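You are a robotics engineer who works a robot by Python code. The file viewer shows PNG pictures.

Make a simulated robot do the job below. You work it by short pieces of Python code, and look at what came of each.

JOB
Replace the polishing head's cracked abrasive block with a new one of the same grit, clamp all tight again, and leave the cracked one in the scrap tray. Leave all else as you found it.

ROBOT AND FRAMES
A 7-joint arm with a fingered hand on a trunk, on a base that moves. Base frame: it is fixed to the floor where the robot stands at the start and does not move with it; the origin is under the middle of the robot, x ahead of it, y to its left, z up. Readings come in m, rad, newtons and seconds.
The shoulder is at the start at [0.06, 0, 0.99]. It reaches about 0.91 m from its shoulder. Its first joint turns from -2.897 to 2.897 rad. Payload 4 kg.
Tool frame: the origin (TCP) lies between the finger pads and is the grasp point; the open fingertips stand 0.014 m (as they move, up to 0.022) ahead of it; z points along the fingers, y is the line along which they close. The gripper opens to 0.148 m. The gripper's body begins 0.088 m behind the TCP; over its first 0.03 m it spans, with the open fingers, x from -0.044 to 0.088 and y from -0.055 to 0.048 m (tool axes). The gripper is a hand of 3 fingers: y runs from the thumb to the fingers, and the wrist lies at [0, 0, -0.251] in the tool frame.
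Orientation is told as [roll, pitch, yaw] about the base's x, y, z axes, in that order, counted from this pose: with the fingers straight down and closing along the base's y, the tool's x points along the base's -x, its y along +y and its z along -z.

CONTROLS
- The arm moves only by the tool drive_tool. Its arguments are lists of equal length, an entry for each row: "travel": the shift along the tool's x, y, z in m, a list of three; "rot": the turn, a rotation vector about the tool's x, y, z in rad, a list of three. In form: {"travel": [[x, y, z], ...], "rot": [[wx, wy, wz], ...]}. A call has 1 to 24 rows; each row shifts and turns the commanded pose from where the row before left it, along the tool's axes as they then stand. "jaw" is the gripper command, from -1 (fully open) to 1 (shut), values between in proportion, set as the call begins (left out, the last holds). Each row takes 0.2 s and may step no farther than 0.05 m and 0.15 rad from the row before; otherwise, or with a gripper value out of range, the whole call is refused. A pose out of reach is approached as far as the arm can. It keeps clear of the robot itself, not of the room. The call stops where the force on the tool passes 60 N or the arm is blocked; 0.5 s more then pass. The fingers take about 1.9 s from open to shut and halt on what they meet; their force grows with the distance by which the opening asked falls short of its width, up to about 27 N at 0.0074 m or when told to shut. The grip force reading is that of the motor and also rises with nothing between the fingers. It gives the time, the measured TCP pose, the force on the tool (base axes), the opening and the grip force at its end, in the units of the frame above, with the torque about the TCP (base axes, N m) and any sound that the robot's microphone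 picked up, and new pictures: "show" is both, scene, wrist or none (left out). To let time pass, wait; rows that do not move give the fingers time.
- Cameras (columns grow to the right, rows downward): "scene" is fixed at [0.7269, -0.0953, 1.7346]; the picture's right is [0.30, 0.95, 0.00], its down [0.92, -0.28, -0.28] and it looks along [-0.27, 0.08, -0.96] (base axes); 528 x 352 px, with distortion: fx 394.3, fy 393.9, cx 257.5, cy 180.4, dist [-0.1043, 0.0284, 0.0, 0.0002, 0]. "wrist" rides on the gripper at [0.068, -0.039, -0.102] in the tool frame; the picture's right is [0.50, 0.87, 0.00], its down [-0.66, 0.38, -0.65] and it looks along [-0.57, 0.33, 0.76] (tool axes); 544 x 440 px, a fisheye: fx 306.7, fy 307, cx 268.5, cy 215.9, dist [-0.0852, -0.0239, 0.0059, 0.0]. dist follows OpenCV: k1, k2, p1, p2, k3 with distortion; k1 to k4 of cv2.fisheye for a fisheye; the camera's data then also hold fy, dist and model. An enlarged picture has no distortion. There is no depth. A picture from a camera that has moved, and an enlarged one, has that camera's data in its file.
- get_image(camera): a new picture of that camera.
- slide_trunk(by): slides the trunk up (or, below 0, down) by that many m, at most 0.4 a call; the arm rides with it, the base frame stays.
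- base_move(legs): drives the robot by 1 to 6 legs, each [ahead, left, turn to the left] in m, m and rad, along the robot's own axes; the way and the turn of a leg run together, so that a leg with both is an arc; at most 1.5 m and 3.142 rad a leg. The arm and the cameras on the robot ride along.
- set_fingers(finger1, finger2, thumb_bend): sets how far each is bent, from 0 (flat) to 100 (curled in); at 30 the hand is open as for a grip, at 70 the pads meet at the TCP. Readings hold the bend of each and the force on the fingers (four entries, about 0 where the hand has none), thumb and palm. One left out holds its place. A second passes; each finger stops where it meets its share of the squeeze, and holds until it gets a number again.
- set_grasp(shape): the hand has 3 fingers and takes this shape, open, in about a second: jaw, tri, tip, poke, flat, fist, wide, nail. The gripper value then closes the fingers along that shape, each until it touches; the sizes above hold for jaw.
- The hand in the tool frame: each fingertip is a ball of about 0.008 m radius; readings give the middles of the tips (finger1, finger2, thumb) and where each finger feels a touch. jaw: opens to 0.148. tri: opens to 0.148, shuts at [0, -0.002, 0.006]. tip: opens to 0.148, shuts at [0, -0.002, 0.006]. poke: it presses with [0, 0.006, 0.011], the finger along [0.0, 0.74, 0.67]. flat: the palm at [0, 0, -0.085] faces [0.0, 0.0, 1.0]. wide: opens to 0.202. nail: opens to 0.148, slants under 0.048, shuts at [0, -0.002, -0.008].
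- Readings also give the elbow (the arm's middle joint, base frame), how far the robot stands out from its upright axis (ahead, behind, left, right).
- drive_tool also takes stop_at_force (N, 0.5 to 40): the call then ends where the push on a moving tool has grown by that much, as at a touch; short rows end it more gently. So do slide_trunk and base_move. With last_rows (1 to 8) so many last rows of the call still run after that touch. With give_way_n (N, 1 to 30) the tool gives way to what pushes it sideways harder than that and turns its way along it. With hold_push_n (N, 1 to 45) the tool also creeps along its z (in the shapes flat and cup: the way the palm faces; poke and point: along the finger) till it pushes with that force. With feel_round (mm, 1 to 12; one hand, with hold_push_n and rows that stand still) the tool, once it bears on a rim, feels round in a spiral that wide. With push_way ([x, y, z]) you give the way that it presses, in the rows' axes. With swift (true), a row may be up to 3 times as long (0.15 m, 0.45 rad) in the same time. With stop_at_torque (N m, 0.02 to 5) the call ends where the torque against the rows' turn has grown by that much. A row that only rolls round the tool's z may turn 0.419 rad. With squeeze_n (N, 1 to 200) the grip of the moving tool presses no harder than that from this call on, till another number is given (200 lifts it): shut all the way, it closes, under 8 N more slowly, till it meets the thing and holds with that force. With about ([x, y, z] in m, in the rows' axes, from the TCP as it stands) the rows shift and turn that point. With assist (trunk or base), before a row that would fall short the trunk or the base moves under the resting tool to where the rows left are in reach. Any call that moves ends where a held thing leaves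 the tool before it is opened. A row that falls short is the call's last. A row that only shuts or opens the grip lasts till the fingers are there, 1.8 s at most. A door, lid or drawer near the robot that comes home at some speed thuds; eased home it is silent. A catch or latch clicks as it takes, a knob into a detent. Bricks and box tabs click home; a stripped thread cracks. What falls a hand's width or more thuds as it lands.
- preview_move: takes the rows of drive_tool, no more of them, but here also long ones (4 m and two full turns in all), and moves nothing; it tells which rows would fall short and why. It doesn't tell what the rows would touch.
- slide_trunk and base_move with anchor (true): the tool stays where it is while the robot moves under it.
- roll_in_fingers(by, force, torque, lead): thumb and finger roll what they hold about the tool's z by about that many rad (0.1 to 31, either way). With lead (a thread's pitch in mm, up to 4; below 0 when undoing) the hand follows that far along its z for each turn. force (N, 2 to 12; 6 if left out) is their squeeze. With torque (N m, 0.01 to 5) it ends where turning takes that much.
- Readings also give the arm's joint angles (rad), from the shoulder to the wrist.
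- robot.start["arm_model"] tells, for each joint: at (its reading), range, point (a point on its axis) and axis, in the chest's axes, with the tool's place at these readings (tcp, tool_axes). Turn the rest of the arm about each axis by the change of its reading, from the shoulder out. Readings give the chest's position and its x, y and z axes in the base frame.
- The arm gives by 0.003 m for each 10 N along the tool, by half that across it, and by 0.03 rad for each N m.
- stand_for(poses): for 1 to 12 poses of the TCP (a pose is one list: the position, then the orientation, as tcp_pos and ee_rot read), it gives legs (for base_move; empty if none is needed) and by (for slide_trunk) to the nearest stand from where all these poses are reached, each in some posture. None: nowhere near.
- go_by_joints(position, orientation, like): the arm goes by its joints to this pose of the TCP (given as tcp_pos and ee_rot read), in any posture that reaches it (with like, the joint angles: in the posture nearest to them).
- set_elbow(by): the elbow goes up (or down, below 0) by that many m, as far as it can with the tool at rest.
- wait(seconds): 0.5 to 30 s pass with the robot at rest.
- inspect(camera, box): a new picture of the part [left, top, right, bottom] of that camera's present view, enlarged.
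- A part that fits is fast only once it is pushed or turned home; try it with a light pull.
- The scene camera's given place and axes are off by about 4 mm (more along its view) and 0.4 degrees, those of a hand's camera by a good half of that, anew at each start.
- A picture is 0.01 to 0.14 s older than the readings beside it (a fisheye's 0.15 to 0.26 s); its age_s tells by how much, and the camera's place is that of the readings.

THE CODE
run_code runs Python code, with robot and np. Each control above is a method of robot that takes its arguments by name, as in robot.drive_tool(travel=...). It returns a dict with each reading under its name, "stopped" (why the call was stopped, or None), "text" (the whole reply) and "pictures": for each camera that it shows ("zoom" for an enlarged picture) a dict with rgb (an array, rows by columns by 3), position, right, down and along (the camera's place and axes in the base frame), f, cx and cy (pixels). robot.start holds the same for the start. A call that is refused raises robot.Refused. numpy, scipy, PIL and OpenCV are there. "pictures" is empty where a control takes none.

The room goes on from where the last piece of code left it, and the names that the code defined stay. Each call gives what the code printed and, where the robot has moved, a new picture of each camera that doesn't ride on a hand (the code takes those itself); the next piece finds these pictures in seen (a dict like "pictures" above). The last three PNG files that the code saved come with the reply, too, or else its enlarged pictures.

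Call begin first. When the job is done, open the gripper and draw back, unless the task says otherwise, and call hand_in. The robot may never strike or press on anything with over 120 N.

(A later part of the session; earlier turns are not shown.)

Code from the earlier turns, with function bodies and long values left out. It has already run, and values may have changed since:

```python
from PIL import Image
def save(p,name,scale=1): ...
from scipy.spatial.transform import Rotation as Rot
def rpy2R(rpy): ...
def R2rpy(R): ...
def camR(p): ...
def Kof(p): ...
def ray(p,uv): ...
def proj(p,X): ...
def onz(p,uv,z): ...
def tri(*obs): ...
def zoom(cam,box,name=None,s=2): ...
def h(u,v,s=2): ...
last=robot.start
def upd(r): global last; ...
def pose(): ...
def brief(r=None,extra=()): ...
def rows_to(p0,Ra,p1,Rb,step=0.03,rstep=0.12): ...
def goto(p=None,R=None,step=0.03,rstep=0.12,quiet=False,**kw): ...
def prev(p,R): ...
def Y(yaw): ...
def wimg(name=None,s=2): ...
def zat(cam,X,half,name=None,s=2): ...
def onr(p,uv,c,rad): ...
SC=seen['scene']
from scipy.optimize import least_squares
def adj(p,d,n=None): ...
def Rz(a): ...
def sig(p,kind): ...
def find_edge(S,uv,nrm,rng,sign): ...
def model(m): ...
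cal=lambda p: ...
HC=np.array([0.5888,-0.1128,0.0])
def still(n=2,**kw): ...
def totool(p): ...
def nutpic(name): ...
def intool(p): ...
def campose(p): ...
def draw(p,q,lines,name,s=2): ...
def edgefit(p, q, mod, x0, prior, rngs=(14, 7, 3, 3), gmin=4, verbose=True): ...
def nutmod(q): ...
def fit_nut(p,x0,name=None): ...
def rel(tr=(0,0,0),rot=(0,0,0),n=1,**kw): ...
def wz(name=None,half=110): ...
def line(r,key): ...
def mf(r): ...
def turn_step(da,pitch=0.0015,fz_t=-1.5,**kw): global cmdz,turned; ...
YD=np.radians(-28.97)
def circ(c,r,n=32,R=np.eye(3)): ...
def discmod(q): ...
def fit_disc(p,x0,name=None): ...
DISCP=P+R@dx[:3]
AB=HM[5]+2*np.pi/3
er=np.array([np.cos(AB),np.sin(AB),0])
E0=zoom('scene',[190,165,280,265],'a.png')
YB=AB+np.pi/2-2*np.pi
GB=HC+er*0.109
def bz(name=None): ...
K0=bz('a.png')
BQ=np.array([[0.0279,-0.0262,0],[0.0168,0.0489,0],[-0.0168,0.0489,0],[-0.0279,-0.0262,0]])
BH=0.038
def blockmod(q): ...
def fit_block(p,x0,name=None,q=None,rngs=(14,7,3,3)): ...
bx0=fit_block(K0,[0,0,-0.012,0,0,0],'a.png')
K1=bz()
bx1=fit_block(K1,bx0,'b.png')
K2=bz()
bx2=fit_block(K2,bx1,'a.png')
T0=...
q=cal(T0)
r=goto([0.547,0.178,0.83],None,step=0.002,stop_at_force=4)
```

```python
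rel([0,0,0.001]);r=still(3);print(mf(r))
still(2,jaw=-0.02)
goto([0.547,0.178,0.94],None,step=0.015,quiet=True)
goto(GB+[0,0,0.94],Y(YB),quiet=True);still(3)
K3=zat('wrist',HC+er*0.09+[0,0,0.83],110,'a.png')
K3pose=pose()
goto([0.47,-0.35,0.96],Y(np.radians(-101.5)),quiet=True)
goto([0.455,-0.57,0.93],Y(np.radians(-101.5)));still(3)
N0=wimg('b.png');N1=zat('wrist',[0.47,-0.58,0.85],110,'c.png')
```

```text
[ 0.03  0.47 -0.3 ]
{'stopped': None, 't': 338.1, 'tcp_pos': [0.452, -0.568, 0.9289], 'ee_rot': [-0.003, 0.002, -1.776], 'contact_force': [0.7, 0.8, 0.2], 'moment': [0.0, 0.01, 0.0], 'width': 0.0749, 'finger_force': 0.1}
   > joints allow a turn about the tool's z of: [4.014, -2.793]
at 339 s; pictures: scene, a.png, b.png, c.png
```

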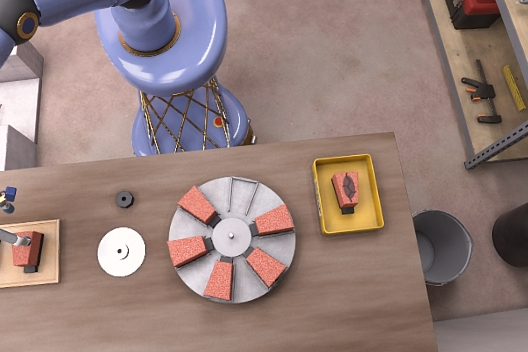

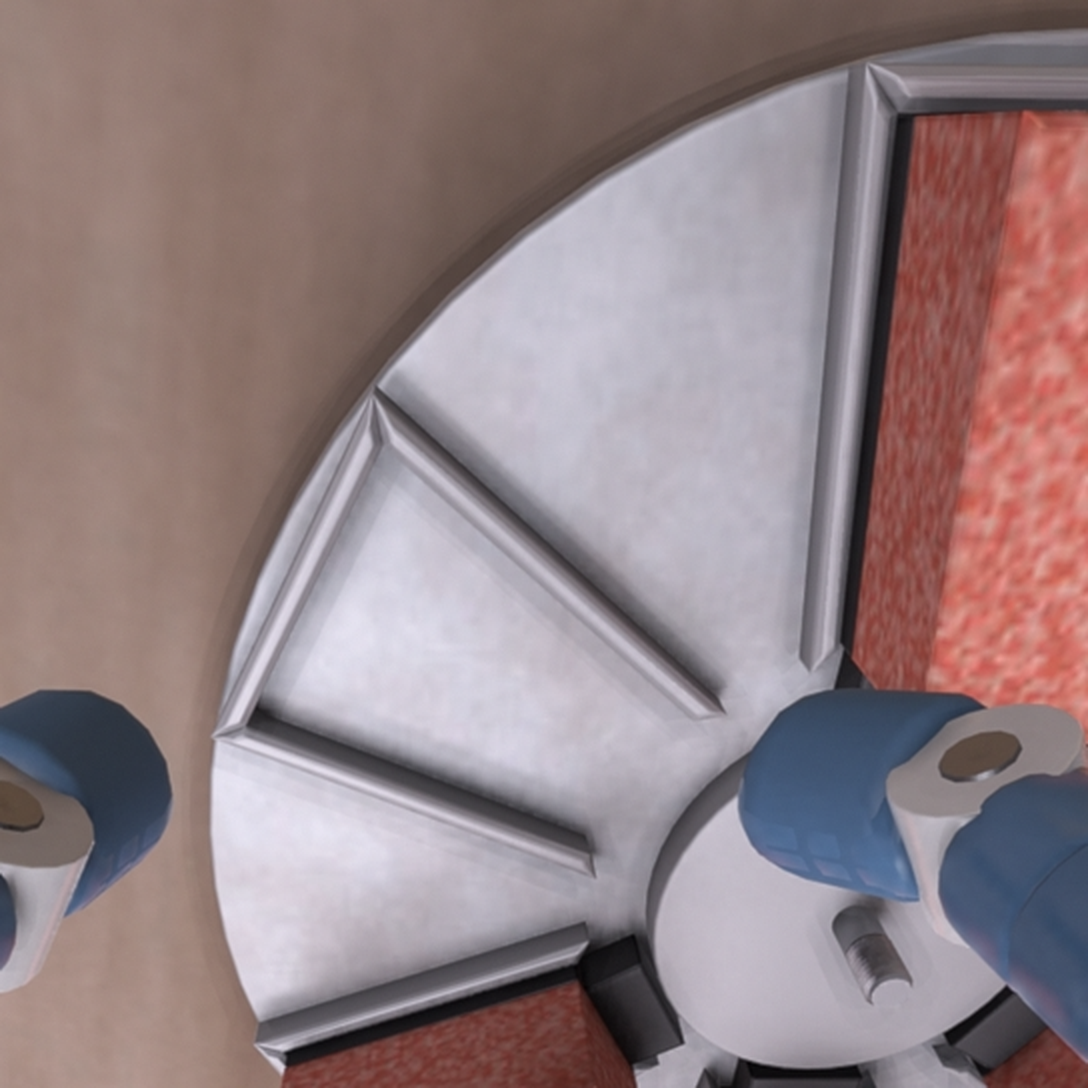

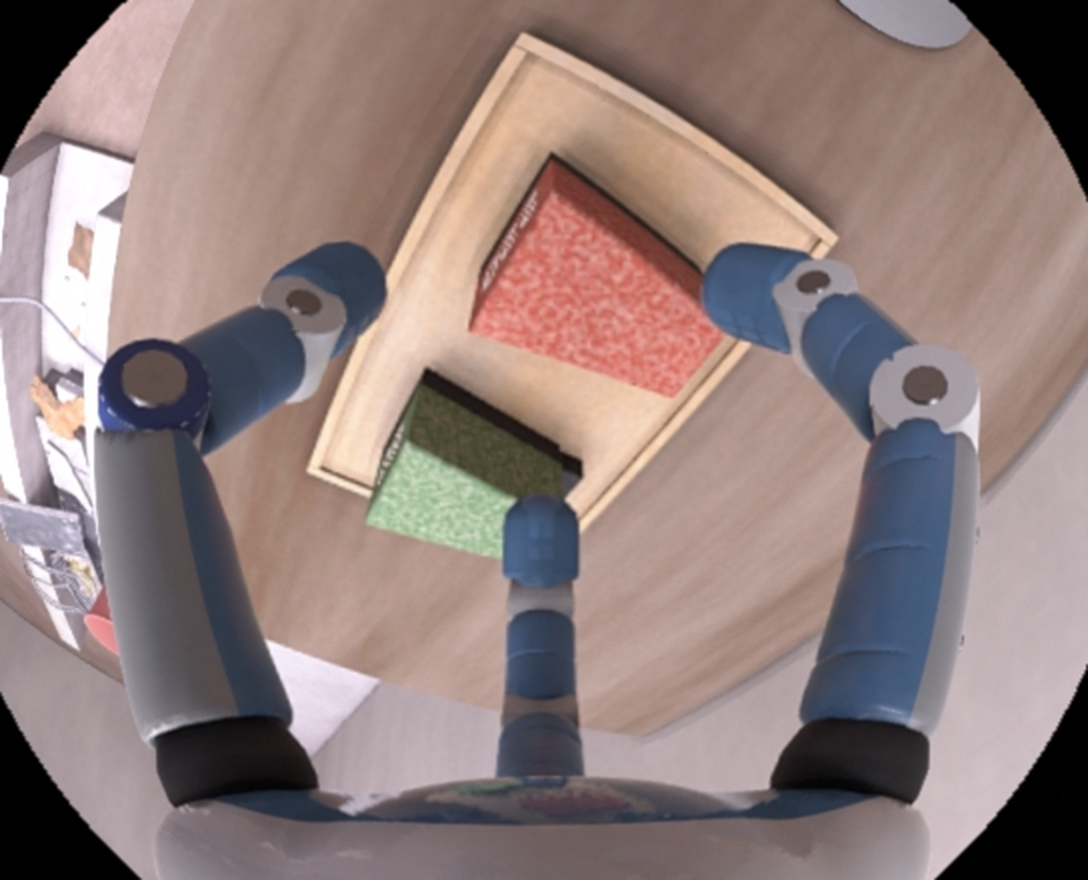

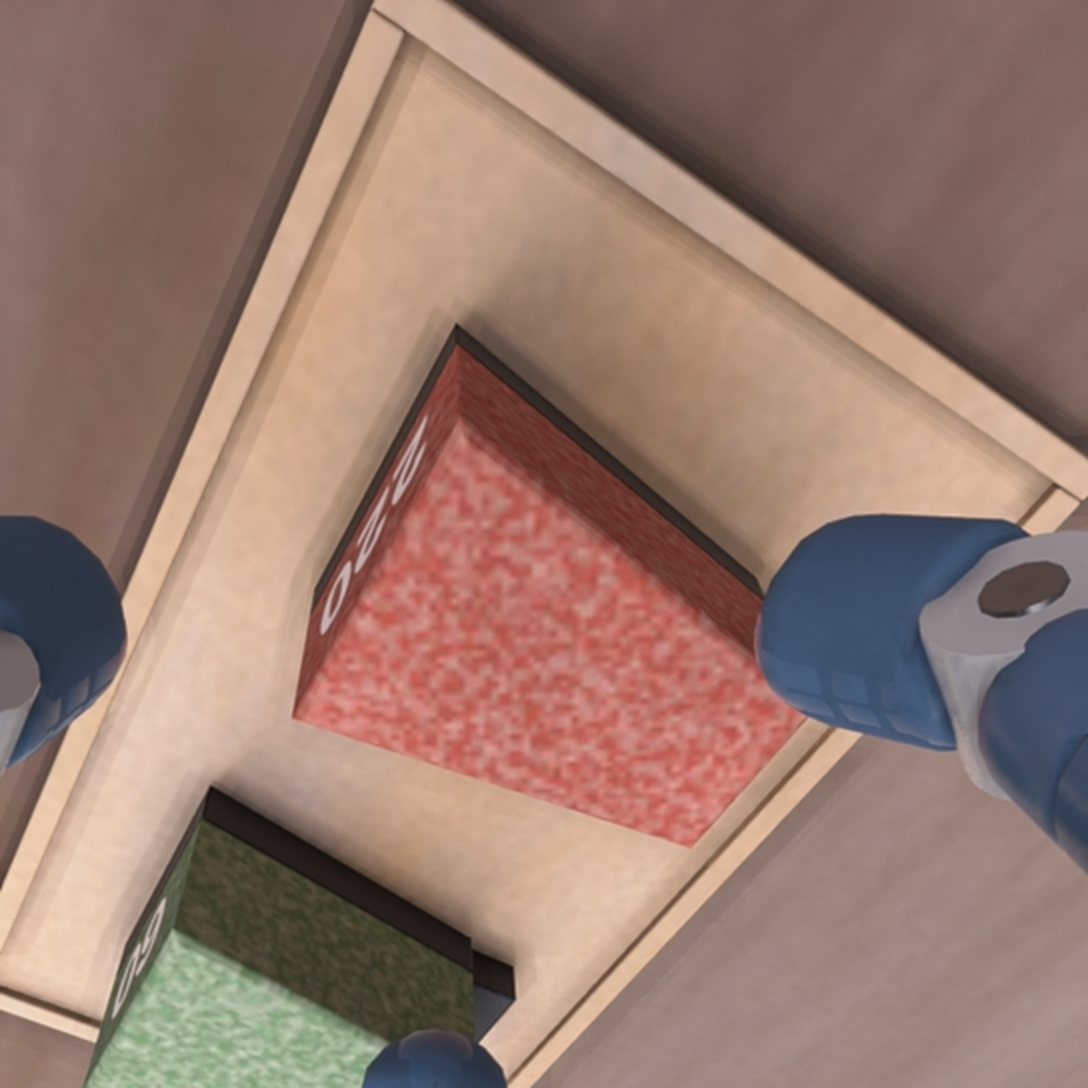

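```python
q=intool(N1)
pts=[(BQ[0],h(463,423)),(BQ[3],h(293,718)),(BQ[2],h(692,847)),(BQ[0]+[0,0,BH],h(459,345))]
def rr(x):
    R=Rz(x[3]);return np.concatenate([proj(q,R@a+x[:3])[0]-np.array(u) for a,u in pts])
s=least_squares(rr,[0,0.02,0.07,0]);print(s.x,s.fun)
bx=fit_block(N1,[*s.x[:3],0,0,s.x[3]],'a.png')
P,R=pose();SP=P+R@bx[:3];ys=last['ee_rot'][2]-bx[5];print(SP,np.degrees(ys))
goto([SP[0],SP[1],SP[2]+0.03],Y(ys),quiet=True);still(3)
N2=bz();bx=fit_block(N2,[0,0,0.03,0,0,0],'b.png',rngs=(20,10,5,3))
```

```text
[-0.0058  0.019   0.0705 -0.0135] [-0.0593 -0.8489  0.7966  0.2635 -0.4334  0.4371 -0.323   0.341 ]
   fit n 89 inl 83
block in tool [-0.0052  0.0183  0.0692] rot [ 0.0047  0.01   -0.0162]
[ 0.4689 -0.5771  0.8592] -100.82788604519395
   fit n 84 inl 73
block in tool [ 0.0009 -0.0009  0.0306] rot [0.0173 0.0117 0.0073]
at 340 s; pictures: scene, a.png, b.png
```

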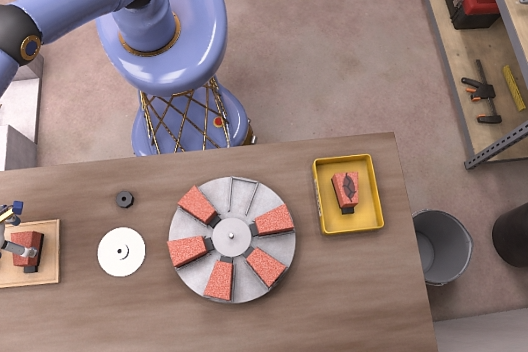

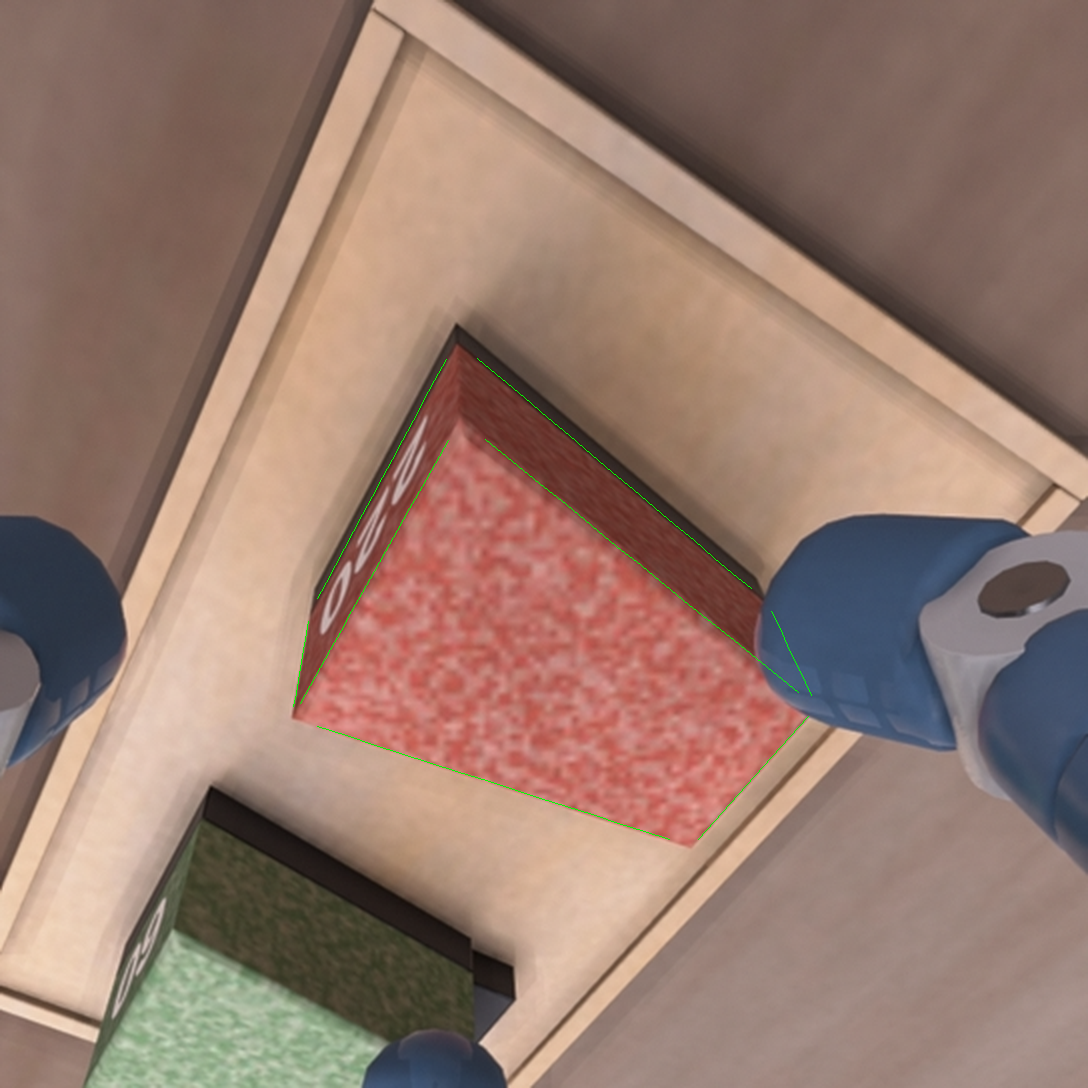

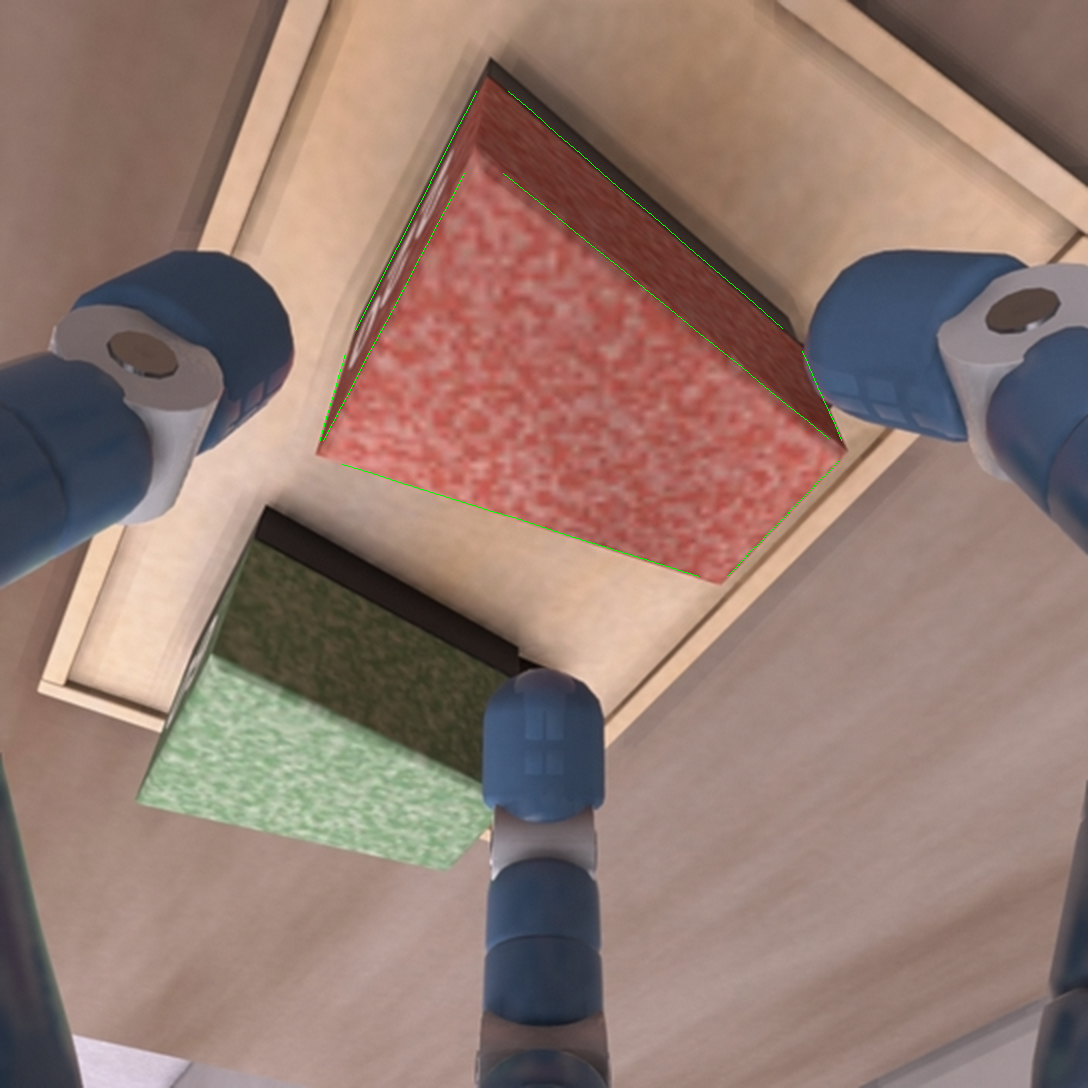

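```python
r=rel([0.0007,-0.0022,0.042],rot=[0,0,0.005],n=8,stop_at_force=3);brief(r);still(2)
N3=bz();bx=fit_block(N3,[0,0.001,-0.012,0,0,0],'a.png')
if not r['stopped']:
    r=still(6,jaw=1,squeeze_n=15);brief(r,('finger forces',))
    fit_block(bz(),bx)
    rel([0,0,-0.02],n=6);r=still(3);brief(r,('finger forces',))
    N4=bz();bx=fit_block(N4,bx,'b.png')
```

```text
{'stopped': None, 't': 342.6, 'tcp_pos': [0.4685, -0.5749, 0.8466], 'ee_rot': [0.003, 0.002, -1.765], 'contact_force': [-0.8, 0.0, -0.1], 'moment': [-0.01, 0.01, 0.01], 'width': 0.0749, 'finger_force': 0.1}
   > joints allow a turn about the tool's z of: [4.014, -2.793]
   fit n 98 inl 87
block in tool [-0.0007  0.0007 -0.013 ] rot [ 0.0076  0.0084 -0.0063]
{'stopped': None, 't': 345.3, 'tcp_pos': [0.4676, -0.5751, 0.8462], 'ee_rot': [0.003, 0.0, -1.765], 'contact_force': [-0.2, 0.3, -0.4], 'moment': [-0.02, 0.02, 0.0], 'width': 0.0467, 'finger_force': 15.0, 'finger forces': [11.8, 13.0, 0.1, 0.0, 14.0, 0.0]}
   > mean force: [-0.4, -0.13, 0.2]
   > touch: [[0.0224, 0.0148, 0.0046], [-0.0223, 0.0151, 0.006], [0.0, -0.0255, 0.0059]]
   > joints allow a turn about the tool's z of: [4.014, -2.793]
   fit n 88 inl 76
block in tool [-0.0003  0.002  -0.0135] rot [ 0.0065  0.0093 -0.0152]
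{'stopped': None, 't': 347.6, 'tcp_pos': [0.4681, -0.5757, 0.8672], 'ee_rot': [0.002, 0.002, -1.763], 'contact_force': [0.7, 0.3, -4.2], 'moment': [-0.03, 0.03, -0.02], 'width': 0.0467, 'finger_force': 15.0, 'finger forces': [12.3, 13.9, 0.1, 0.1, 13.7, 0.1]}
   > mean force: [-0.18, 0.28, -3.51]
   > touch: [[0.0213, 0.015, 0.0056], [-0.0223, 0.0151, 0.0052], [0.0001, -0.0251, 0.0066]]
   > joints allow a turn about the tool's z of: [4.014, -2.793]
   fit n 87 inl 65
block in tool [-0.0005  0.0023 -0.0134] rot [ 0.0124  0.0115 -0.0052]
at 348 s; pictures: scene, a.png, b.png
```

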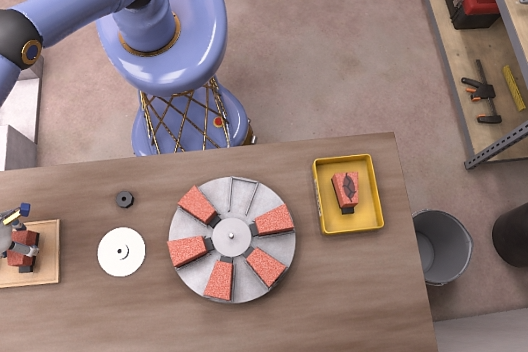

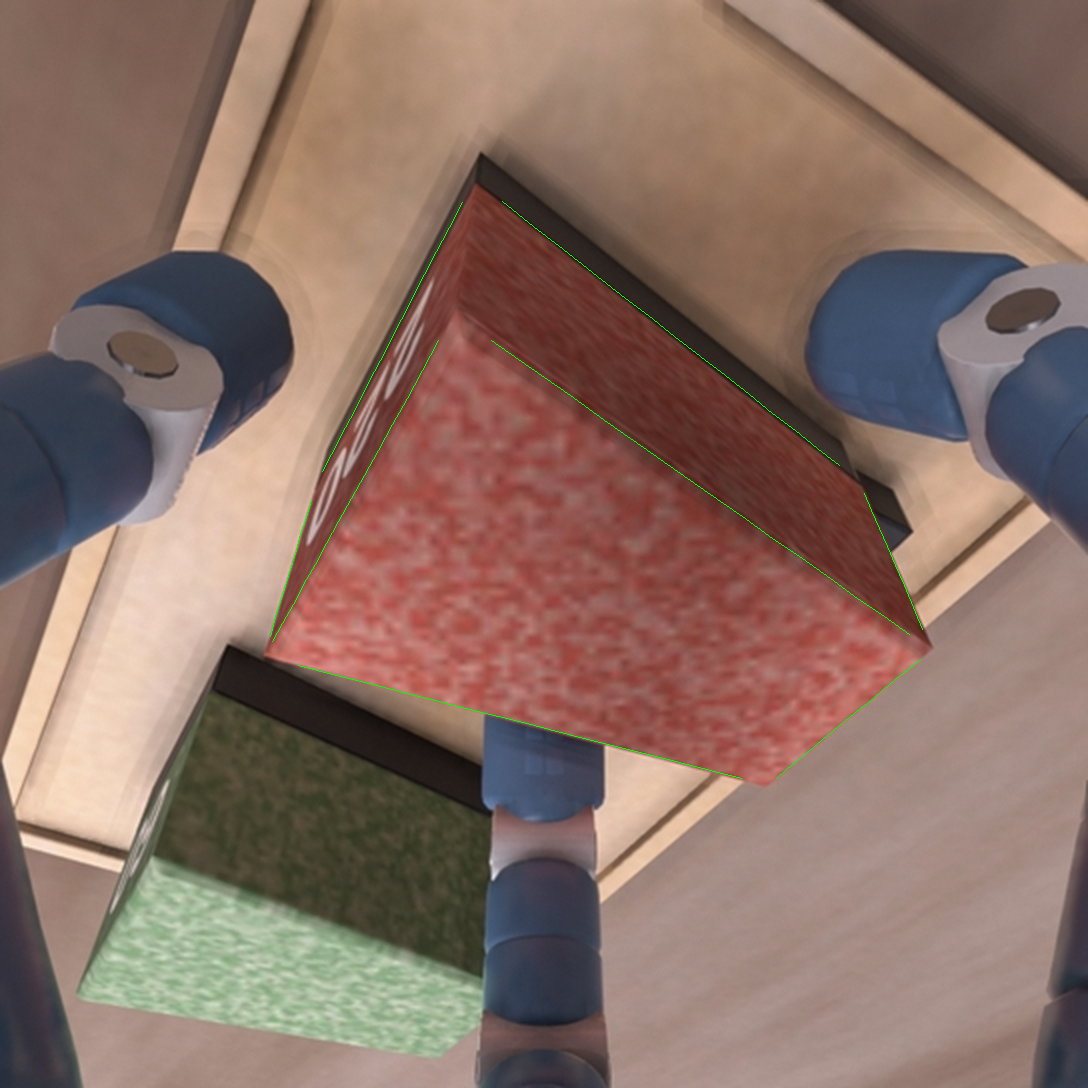

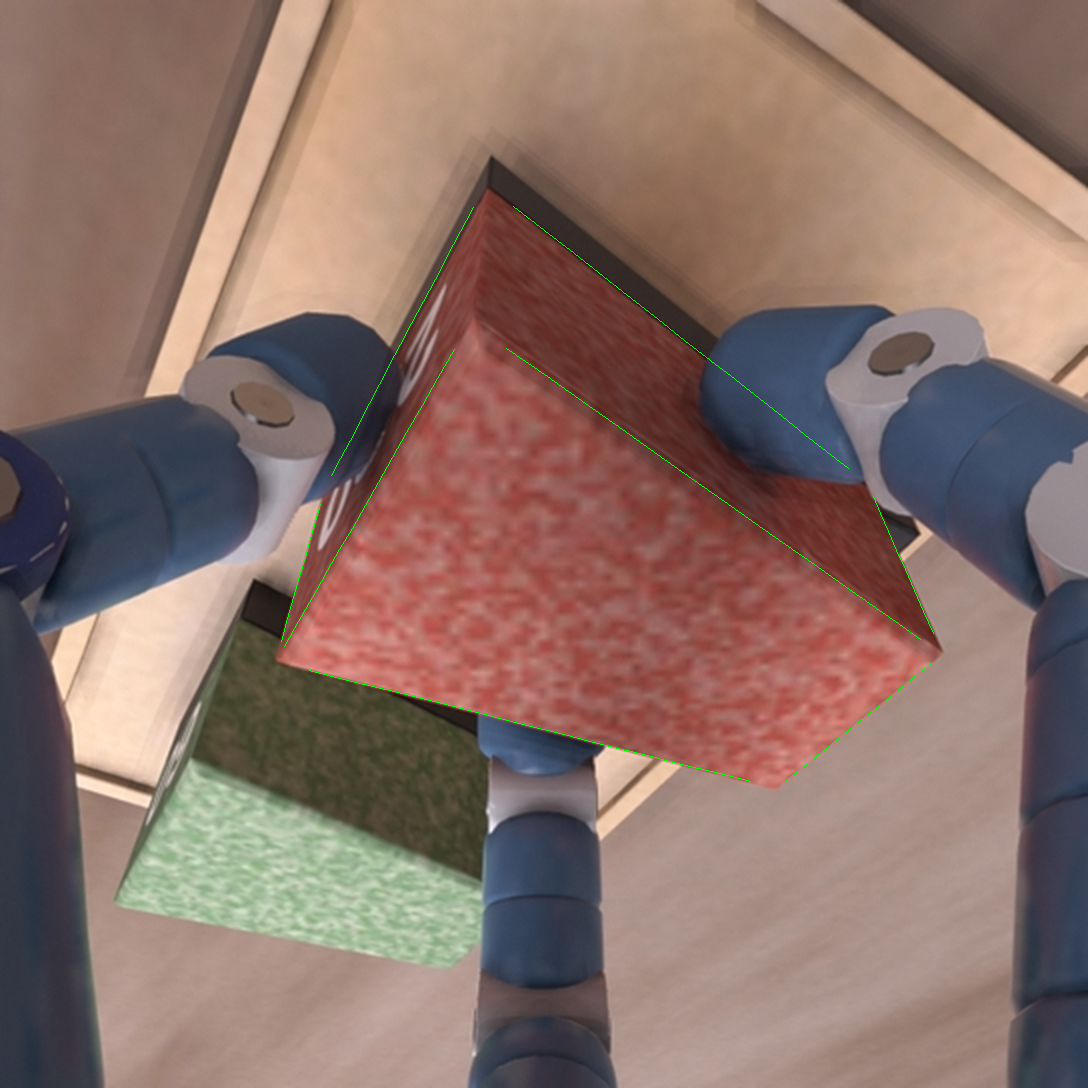

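```python
goto([0.468,-0.575,0.95],None,step=0.015,quiet=True)
goto(GB+[0,0,0.95],Y(YB),step=0.02,quiet=True)
goto(GB-er*(-0.001)+[0,0,0.89],Y(YB),step=0.006,stop_at_force=3);still(3)
def headmod(q,ks=(1,2,4,5)):
    bm=blockmod(q)
    def mod(x):
        R=Rot.from_rotvec(x[3:6]).as_matrix();c=x[:3]+R@np.array([0,0.109,0]);out=[]
        for k in ks:
            Rk=R@Rz(k*np.pi/3);out+=bm(np.concatenate([c+Rk@np.array([0,-0.109,0]),Rot.from_matrix(Rk).as_rotvec()]))
        return out
    return mod
def fit_head(p,x0,name=None,rngs=(8,4,2,2),ks=(1,2,4,5)):
    q=intool(p);mod=headmod(q,ks)
    x=edgefit(p,q,mod,x0,np.array([.003,.003,.003,.01,.01,.02]),gmin=5,rngs=rngs)
    if name: draw(p,q,[m[1] for m in mod(x) if m[4]],name)
    print('pocket in tool',x[:3],'rot',x[3:]);return x
print('ref K1');fit_head(K1,bx1);print(bx1)
print('ref K2');fit_head(K2,bx1+[0,0,0.015,0,0,0],'c.png')
def wide(): return zoom('wrist',[130,30,470,370])
M0=wide();M1=bz()
P,R=pose();g=np.concatenate([R.T@(GB+[0,0,0.8815]-P),Rot.from_matrix(R.T@Y(YB)).as_rotvec()]);print(g)
hx=fit_head(M0,g,'a.png');hx1=fit_head(M1,hx);bx=fit_block(M1,bx,'b.png')
```

```text
{'stopped': None, 't': 358.3, 'tcp_pos': [0.4913, -0.0592, 0.889], 'ee_rot': [0.002, -0.007, -2.08], 'contact_force': [-0.6, -1.3, -3.9], 'moment': [0.02, 0.04, 0.0], 'width': 0.0456, 'finger_force': 15.3}
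   > touch: [[0.0218, 0.0166, 0.0052], [-0.0219, 0.016, 0.0055], [-0.0004, -0.0231, 0.006]]
   > joints allow a turn about the tool's z of: [2.967, -4.538]
ref K1
   fit n 106 inl 86
pocket in tool [ 0.0004  0.0012 -0.0124] rot [-0.0034 -0.006   0.0086]
[ 0.0001  0.0009 -0.0127  0.0032  0.0051 -0.0016]
ref K2
   fit n 127 inl 100
pocket in tool [-0.0003  0.0013  0.0021] rot [-0.0017 -0.0007  0.0071]
[ 0.0004  0.0021  0.0076  0.002   0.006  -0.0036]
   fit n 234 inl 191
pocket in tool [0.0004 0.0037 0.0063] rot [-0.0013  0.0068 -0.0013]
   fit n 158 inl 122
pocket in tool [-0.0002  0.0048  0.007 ] rot [-0.001   0.0046  0.0001]
   fit n 82 inl 72
block in tool [-0.0005  0.0039 -0.013 ] rot [ 0.0263  0.0204 -0.0121]
at 359 s; pictures: scene, c.png, a.png, b.png
```

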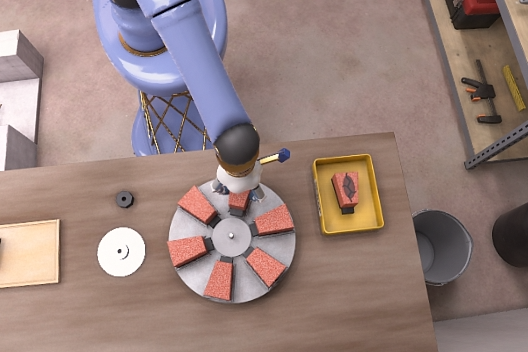

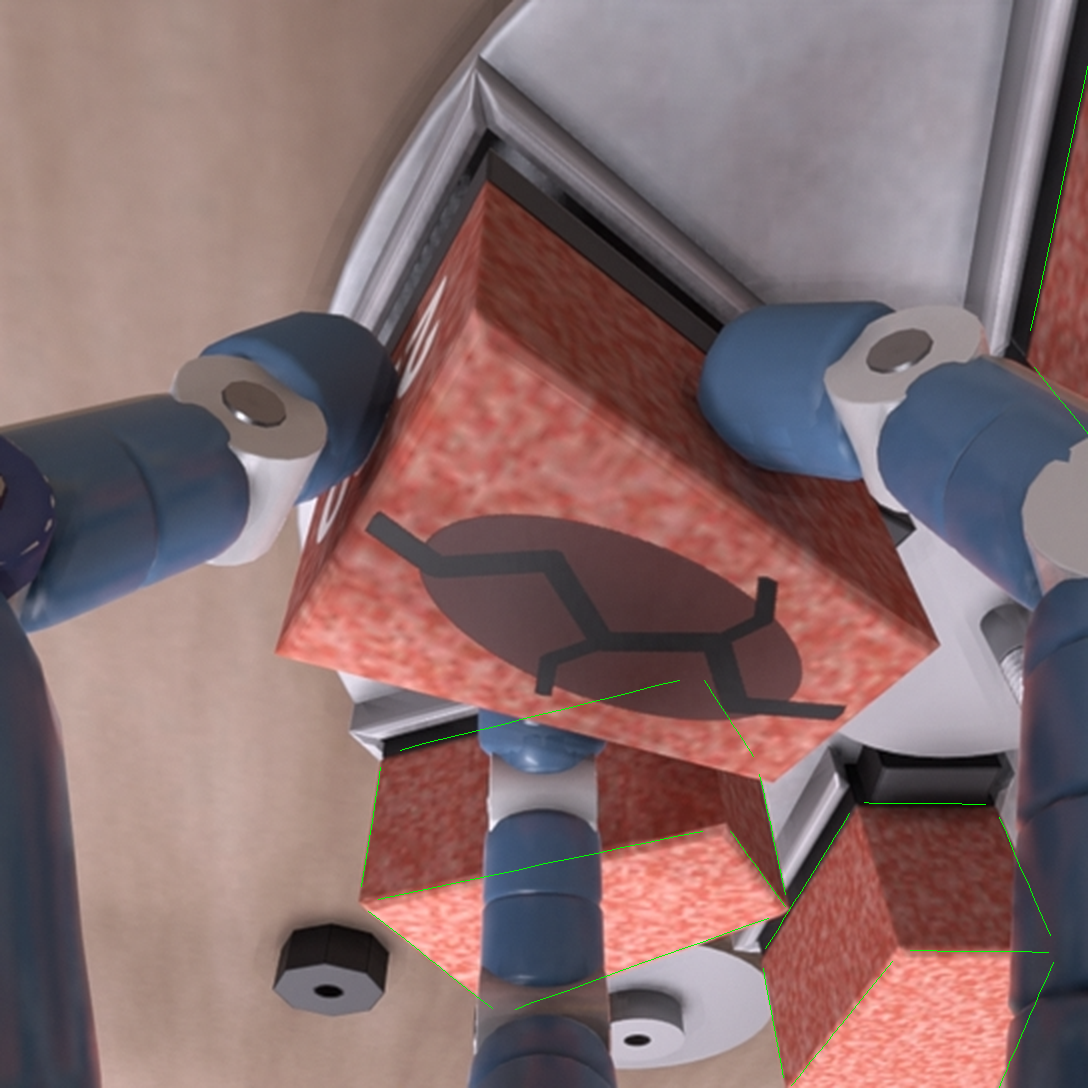

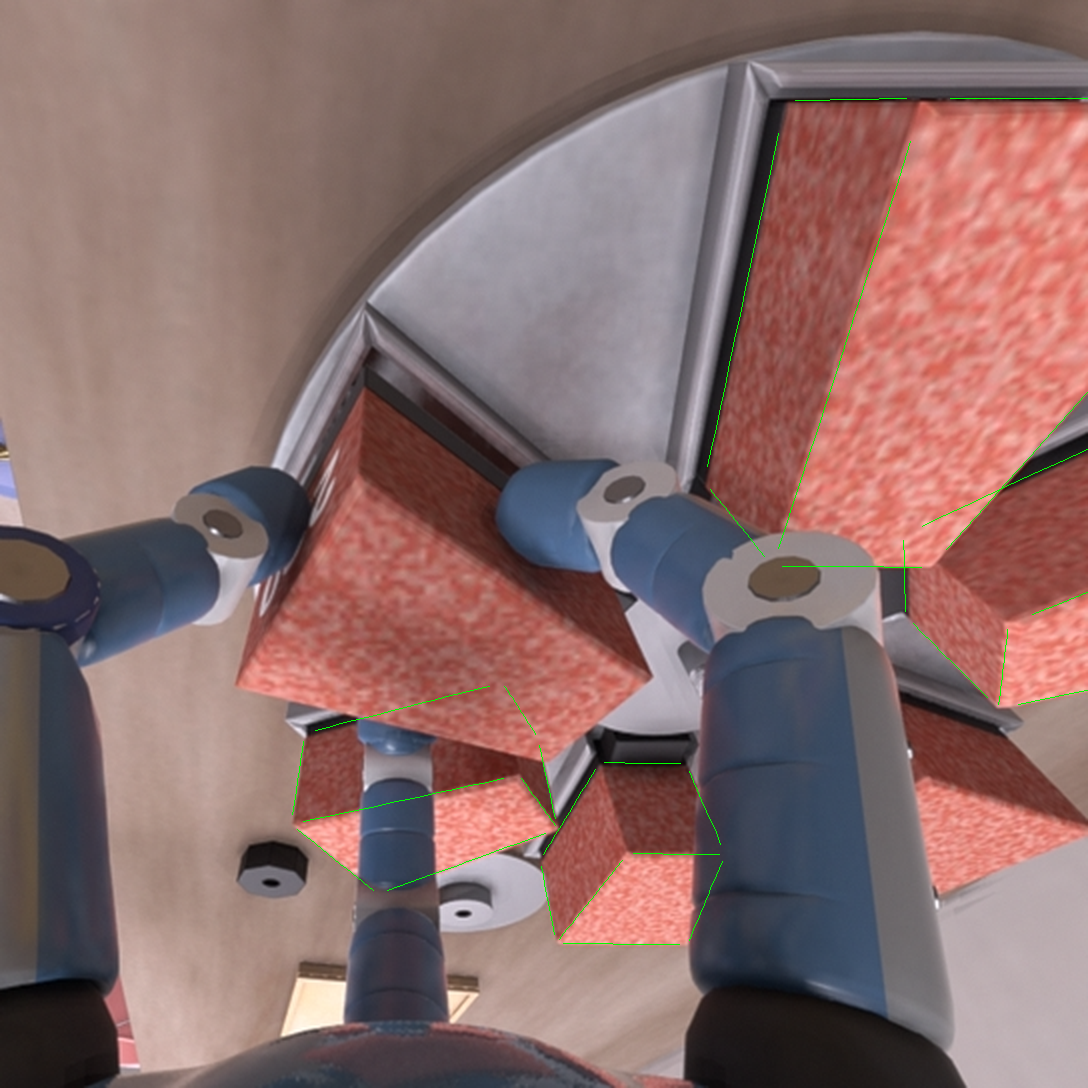

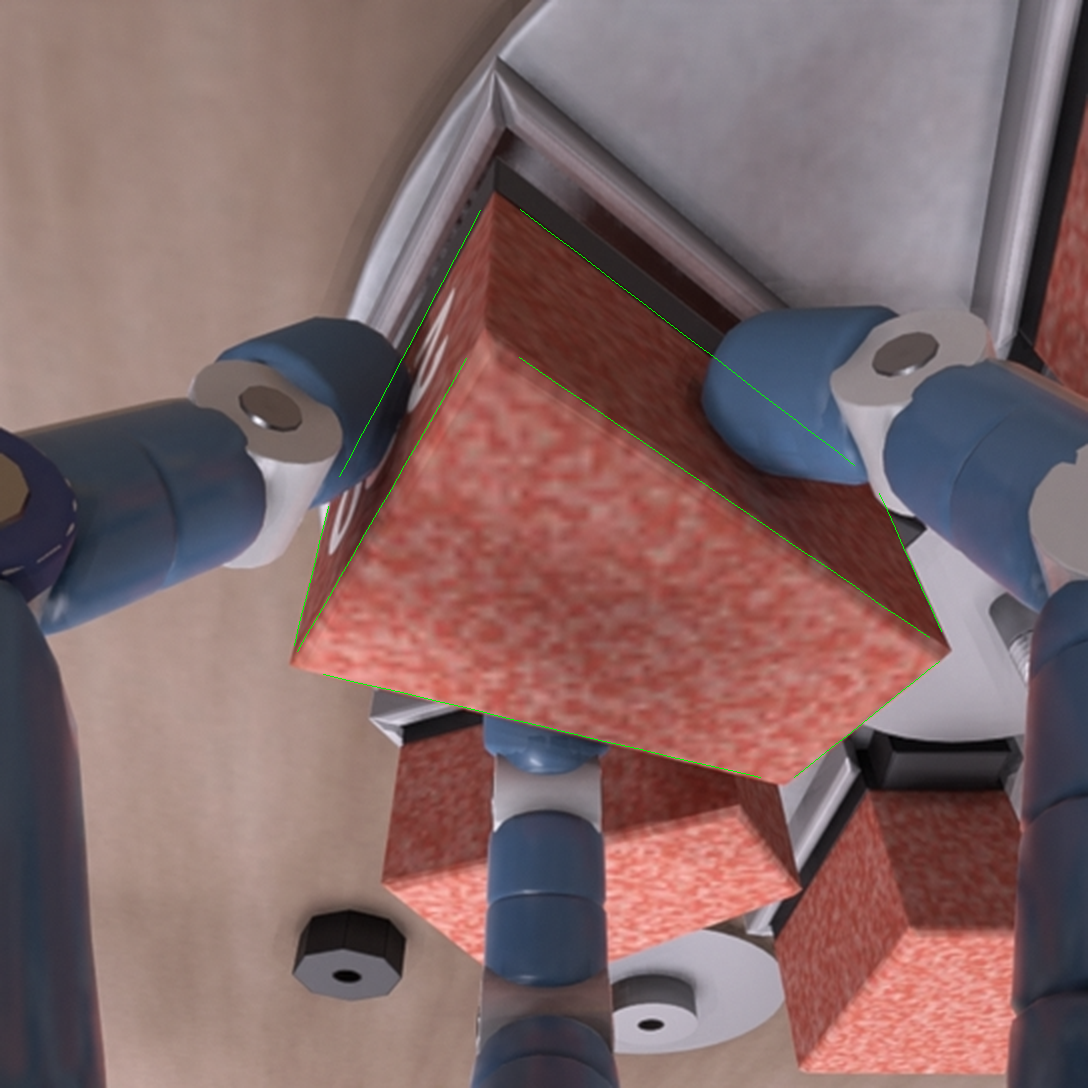

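```python
r=rel([0.0003,0.0002,0.005],rot=[-0.02,-0.007,0.004],n=3,about=[0,0.004,-0.013]);still(3)
M0=wide();M1=bz()
hx=fit_head(M0,hx+[0,0,-0.005,0.02,0.007,-0.004]);hx1=fit_head(M1,hx);bx=fit_block(M1,bx)
d=(hx[:3]+hx1[:3])/2-bx[:3];print('d',d)
P,R=pose();dw=R@d;print('dw',dw)
r=goto(P+[dw[0],dw[1],0],None,quiet=True)
r=goto(pose()[0]+[0,0,-0.02],None,step=0.002,stop_at_force=4)
r=still(3);print(mf(r),r['moment'])
M0=wide();M1=bz('a.png')
hx=fit_head(M0,hx+[0,0,-0.014,0,0,0]);hx1=fit_head(M1,hx);bx=fit_block(M1,bx)
```

```text
fit n 208 inl 177
pocket in tool [0.0006 0.0032 0.0018] rot [ 0.0184  0.0111 -0.0003]
   fit n 147 inl 114
pocket in tool [0.0005 0.0034 0.0018] rot [ 0.0167  0.0112 -0.0011]
   fit n 82 inl 71
block in tool [-0.0006  0.0039 -0.0128] rot [ 0.0178  0.0217 -0.0093]
d [ 0.0011 -0.0006  0.0146]
dw [ 0.0002  0.001  -0.0146]
{'stopped': "stopped in row 10: the force on the tool changed by as much as was asked; the commanded pose now lies on the row's line, as far along as the tool got", 't': 363.6, 'tcp_pos': [0.4919, -0.0599, 0.8703], 'ee_rot': [0.018, -0.011, -2.081], 'contact_force': [-0.8, 0.0, -1.7], 'moment': [-0.04, 0.05, 0.01], 'width': 0.0447, 'finger_force': 14.6}
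   > touch: [[0.0224, 0.0159, 0.0049], [-0.0231, 0.0155, 0.006], [-0.0003, -0.0231, 0.0062]]
   > joints allow a turn about the tool's z of: [2.967, -4.538]
   > stopped in row 10: the force on the tool changed by as much as was asked; the commanded pose now lies on the row's line, as far along as the tool got
[-0.3  -0.42 -1.35] [0.03, 0.03, -0.01]
   fit n 189 inl 137
pocket in tool [ 0.0006  0.0026 -0.0131] rot [0.0196 0.0044 0.0046]
   fit n 108 inl 86
pocket in tool [-0.0009  0.0028 -0.0114] rot [ 0.0118 -0.0047 -0.0053]
   fit n 84 inl 66
block in tool [-0.0005  0.0039 -0.0129] rot [ 0.0183  0.0159 -0.0044]
at 364 s; pictures: scene, a.png
```

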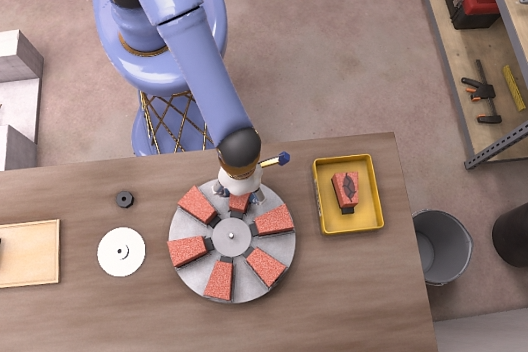

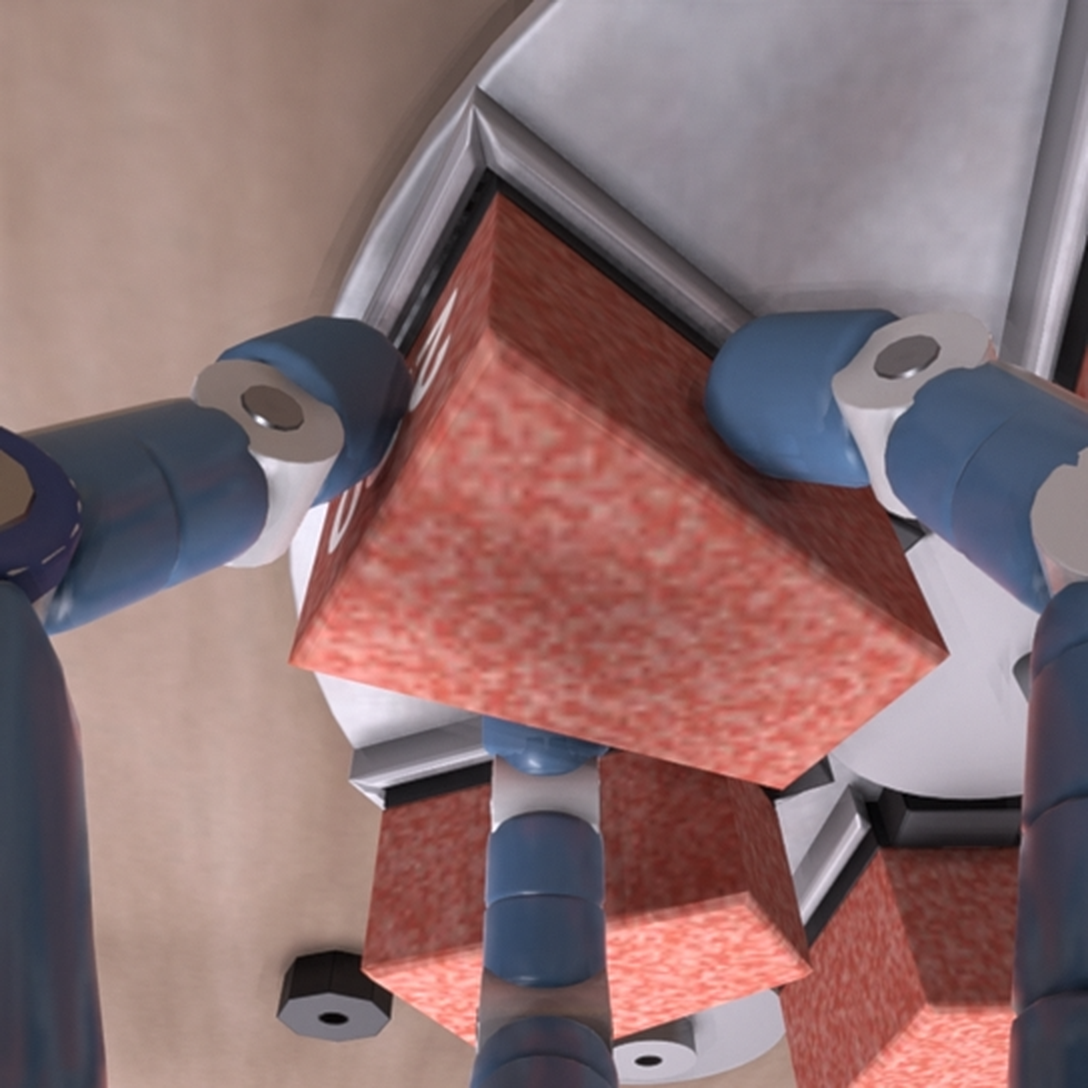

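```python
rel([0,0,0.0015]);r=still(3);print(mf(r))
still(2,jaw=-0.03);still(2)
goto(GB+[0,0,0.94],Y(YB),step=0.015,quiet=True)
goto(HC+er*0.10+[0,0,0.96],Y(AB-np.pi),jaw=-1,quiet=True);still(3)
E3=zat('wrist',HC+er*0.07+[0,0,0.85],110,'a.png')
goto([DISCP[0],DISCP[1],0.95],Y(YD),quiet=True,jaw=0.3)
E4=zoom('scene',[190,165,280,265],'b.png')
print(np.abs(E4['rgb'].astype(int)-E0['rgb']).mean())
dd=np.clip(np.abs(E4['rgb'].astype(int)-E0['rgb'])*3,0,255).astype(np.uint8);Image.fromarray(dd).resize((1056,708)).save('c.png')
```

```text
[-0.48 -0.3   0.25]
4.776235162358044
at 376 s; pictures: scene, a.png, b.png, c.png
```

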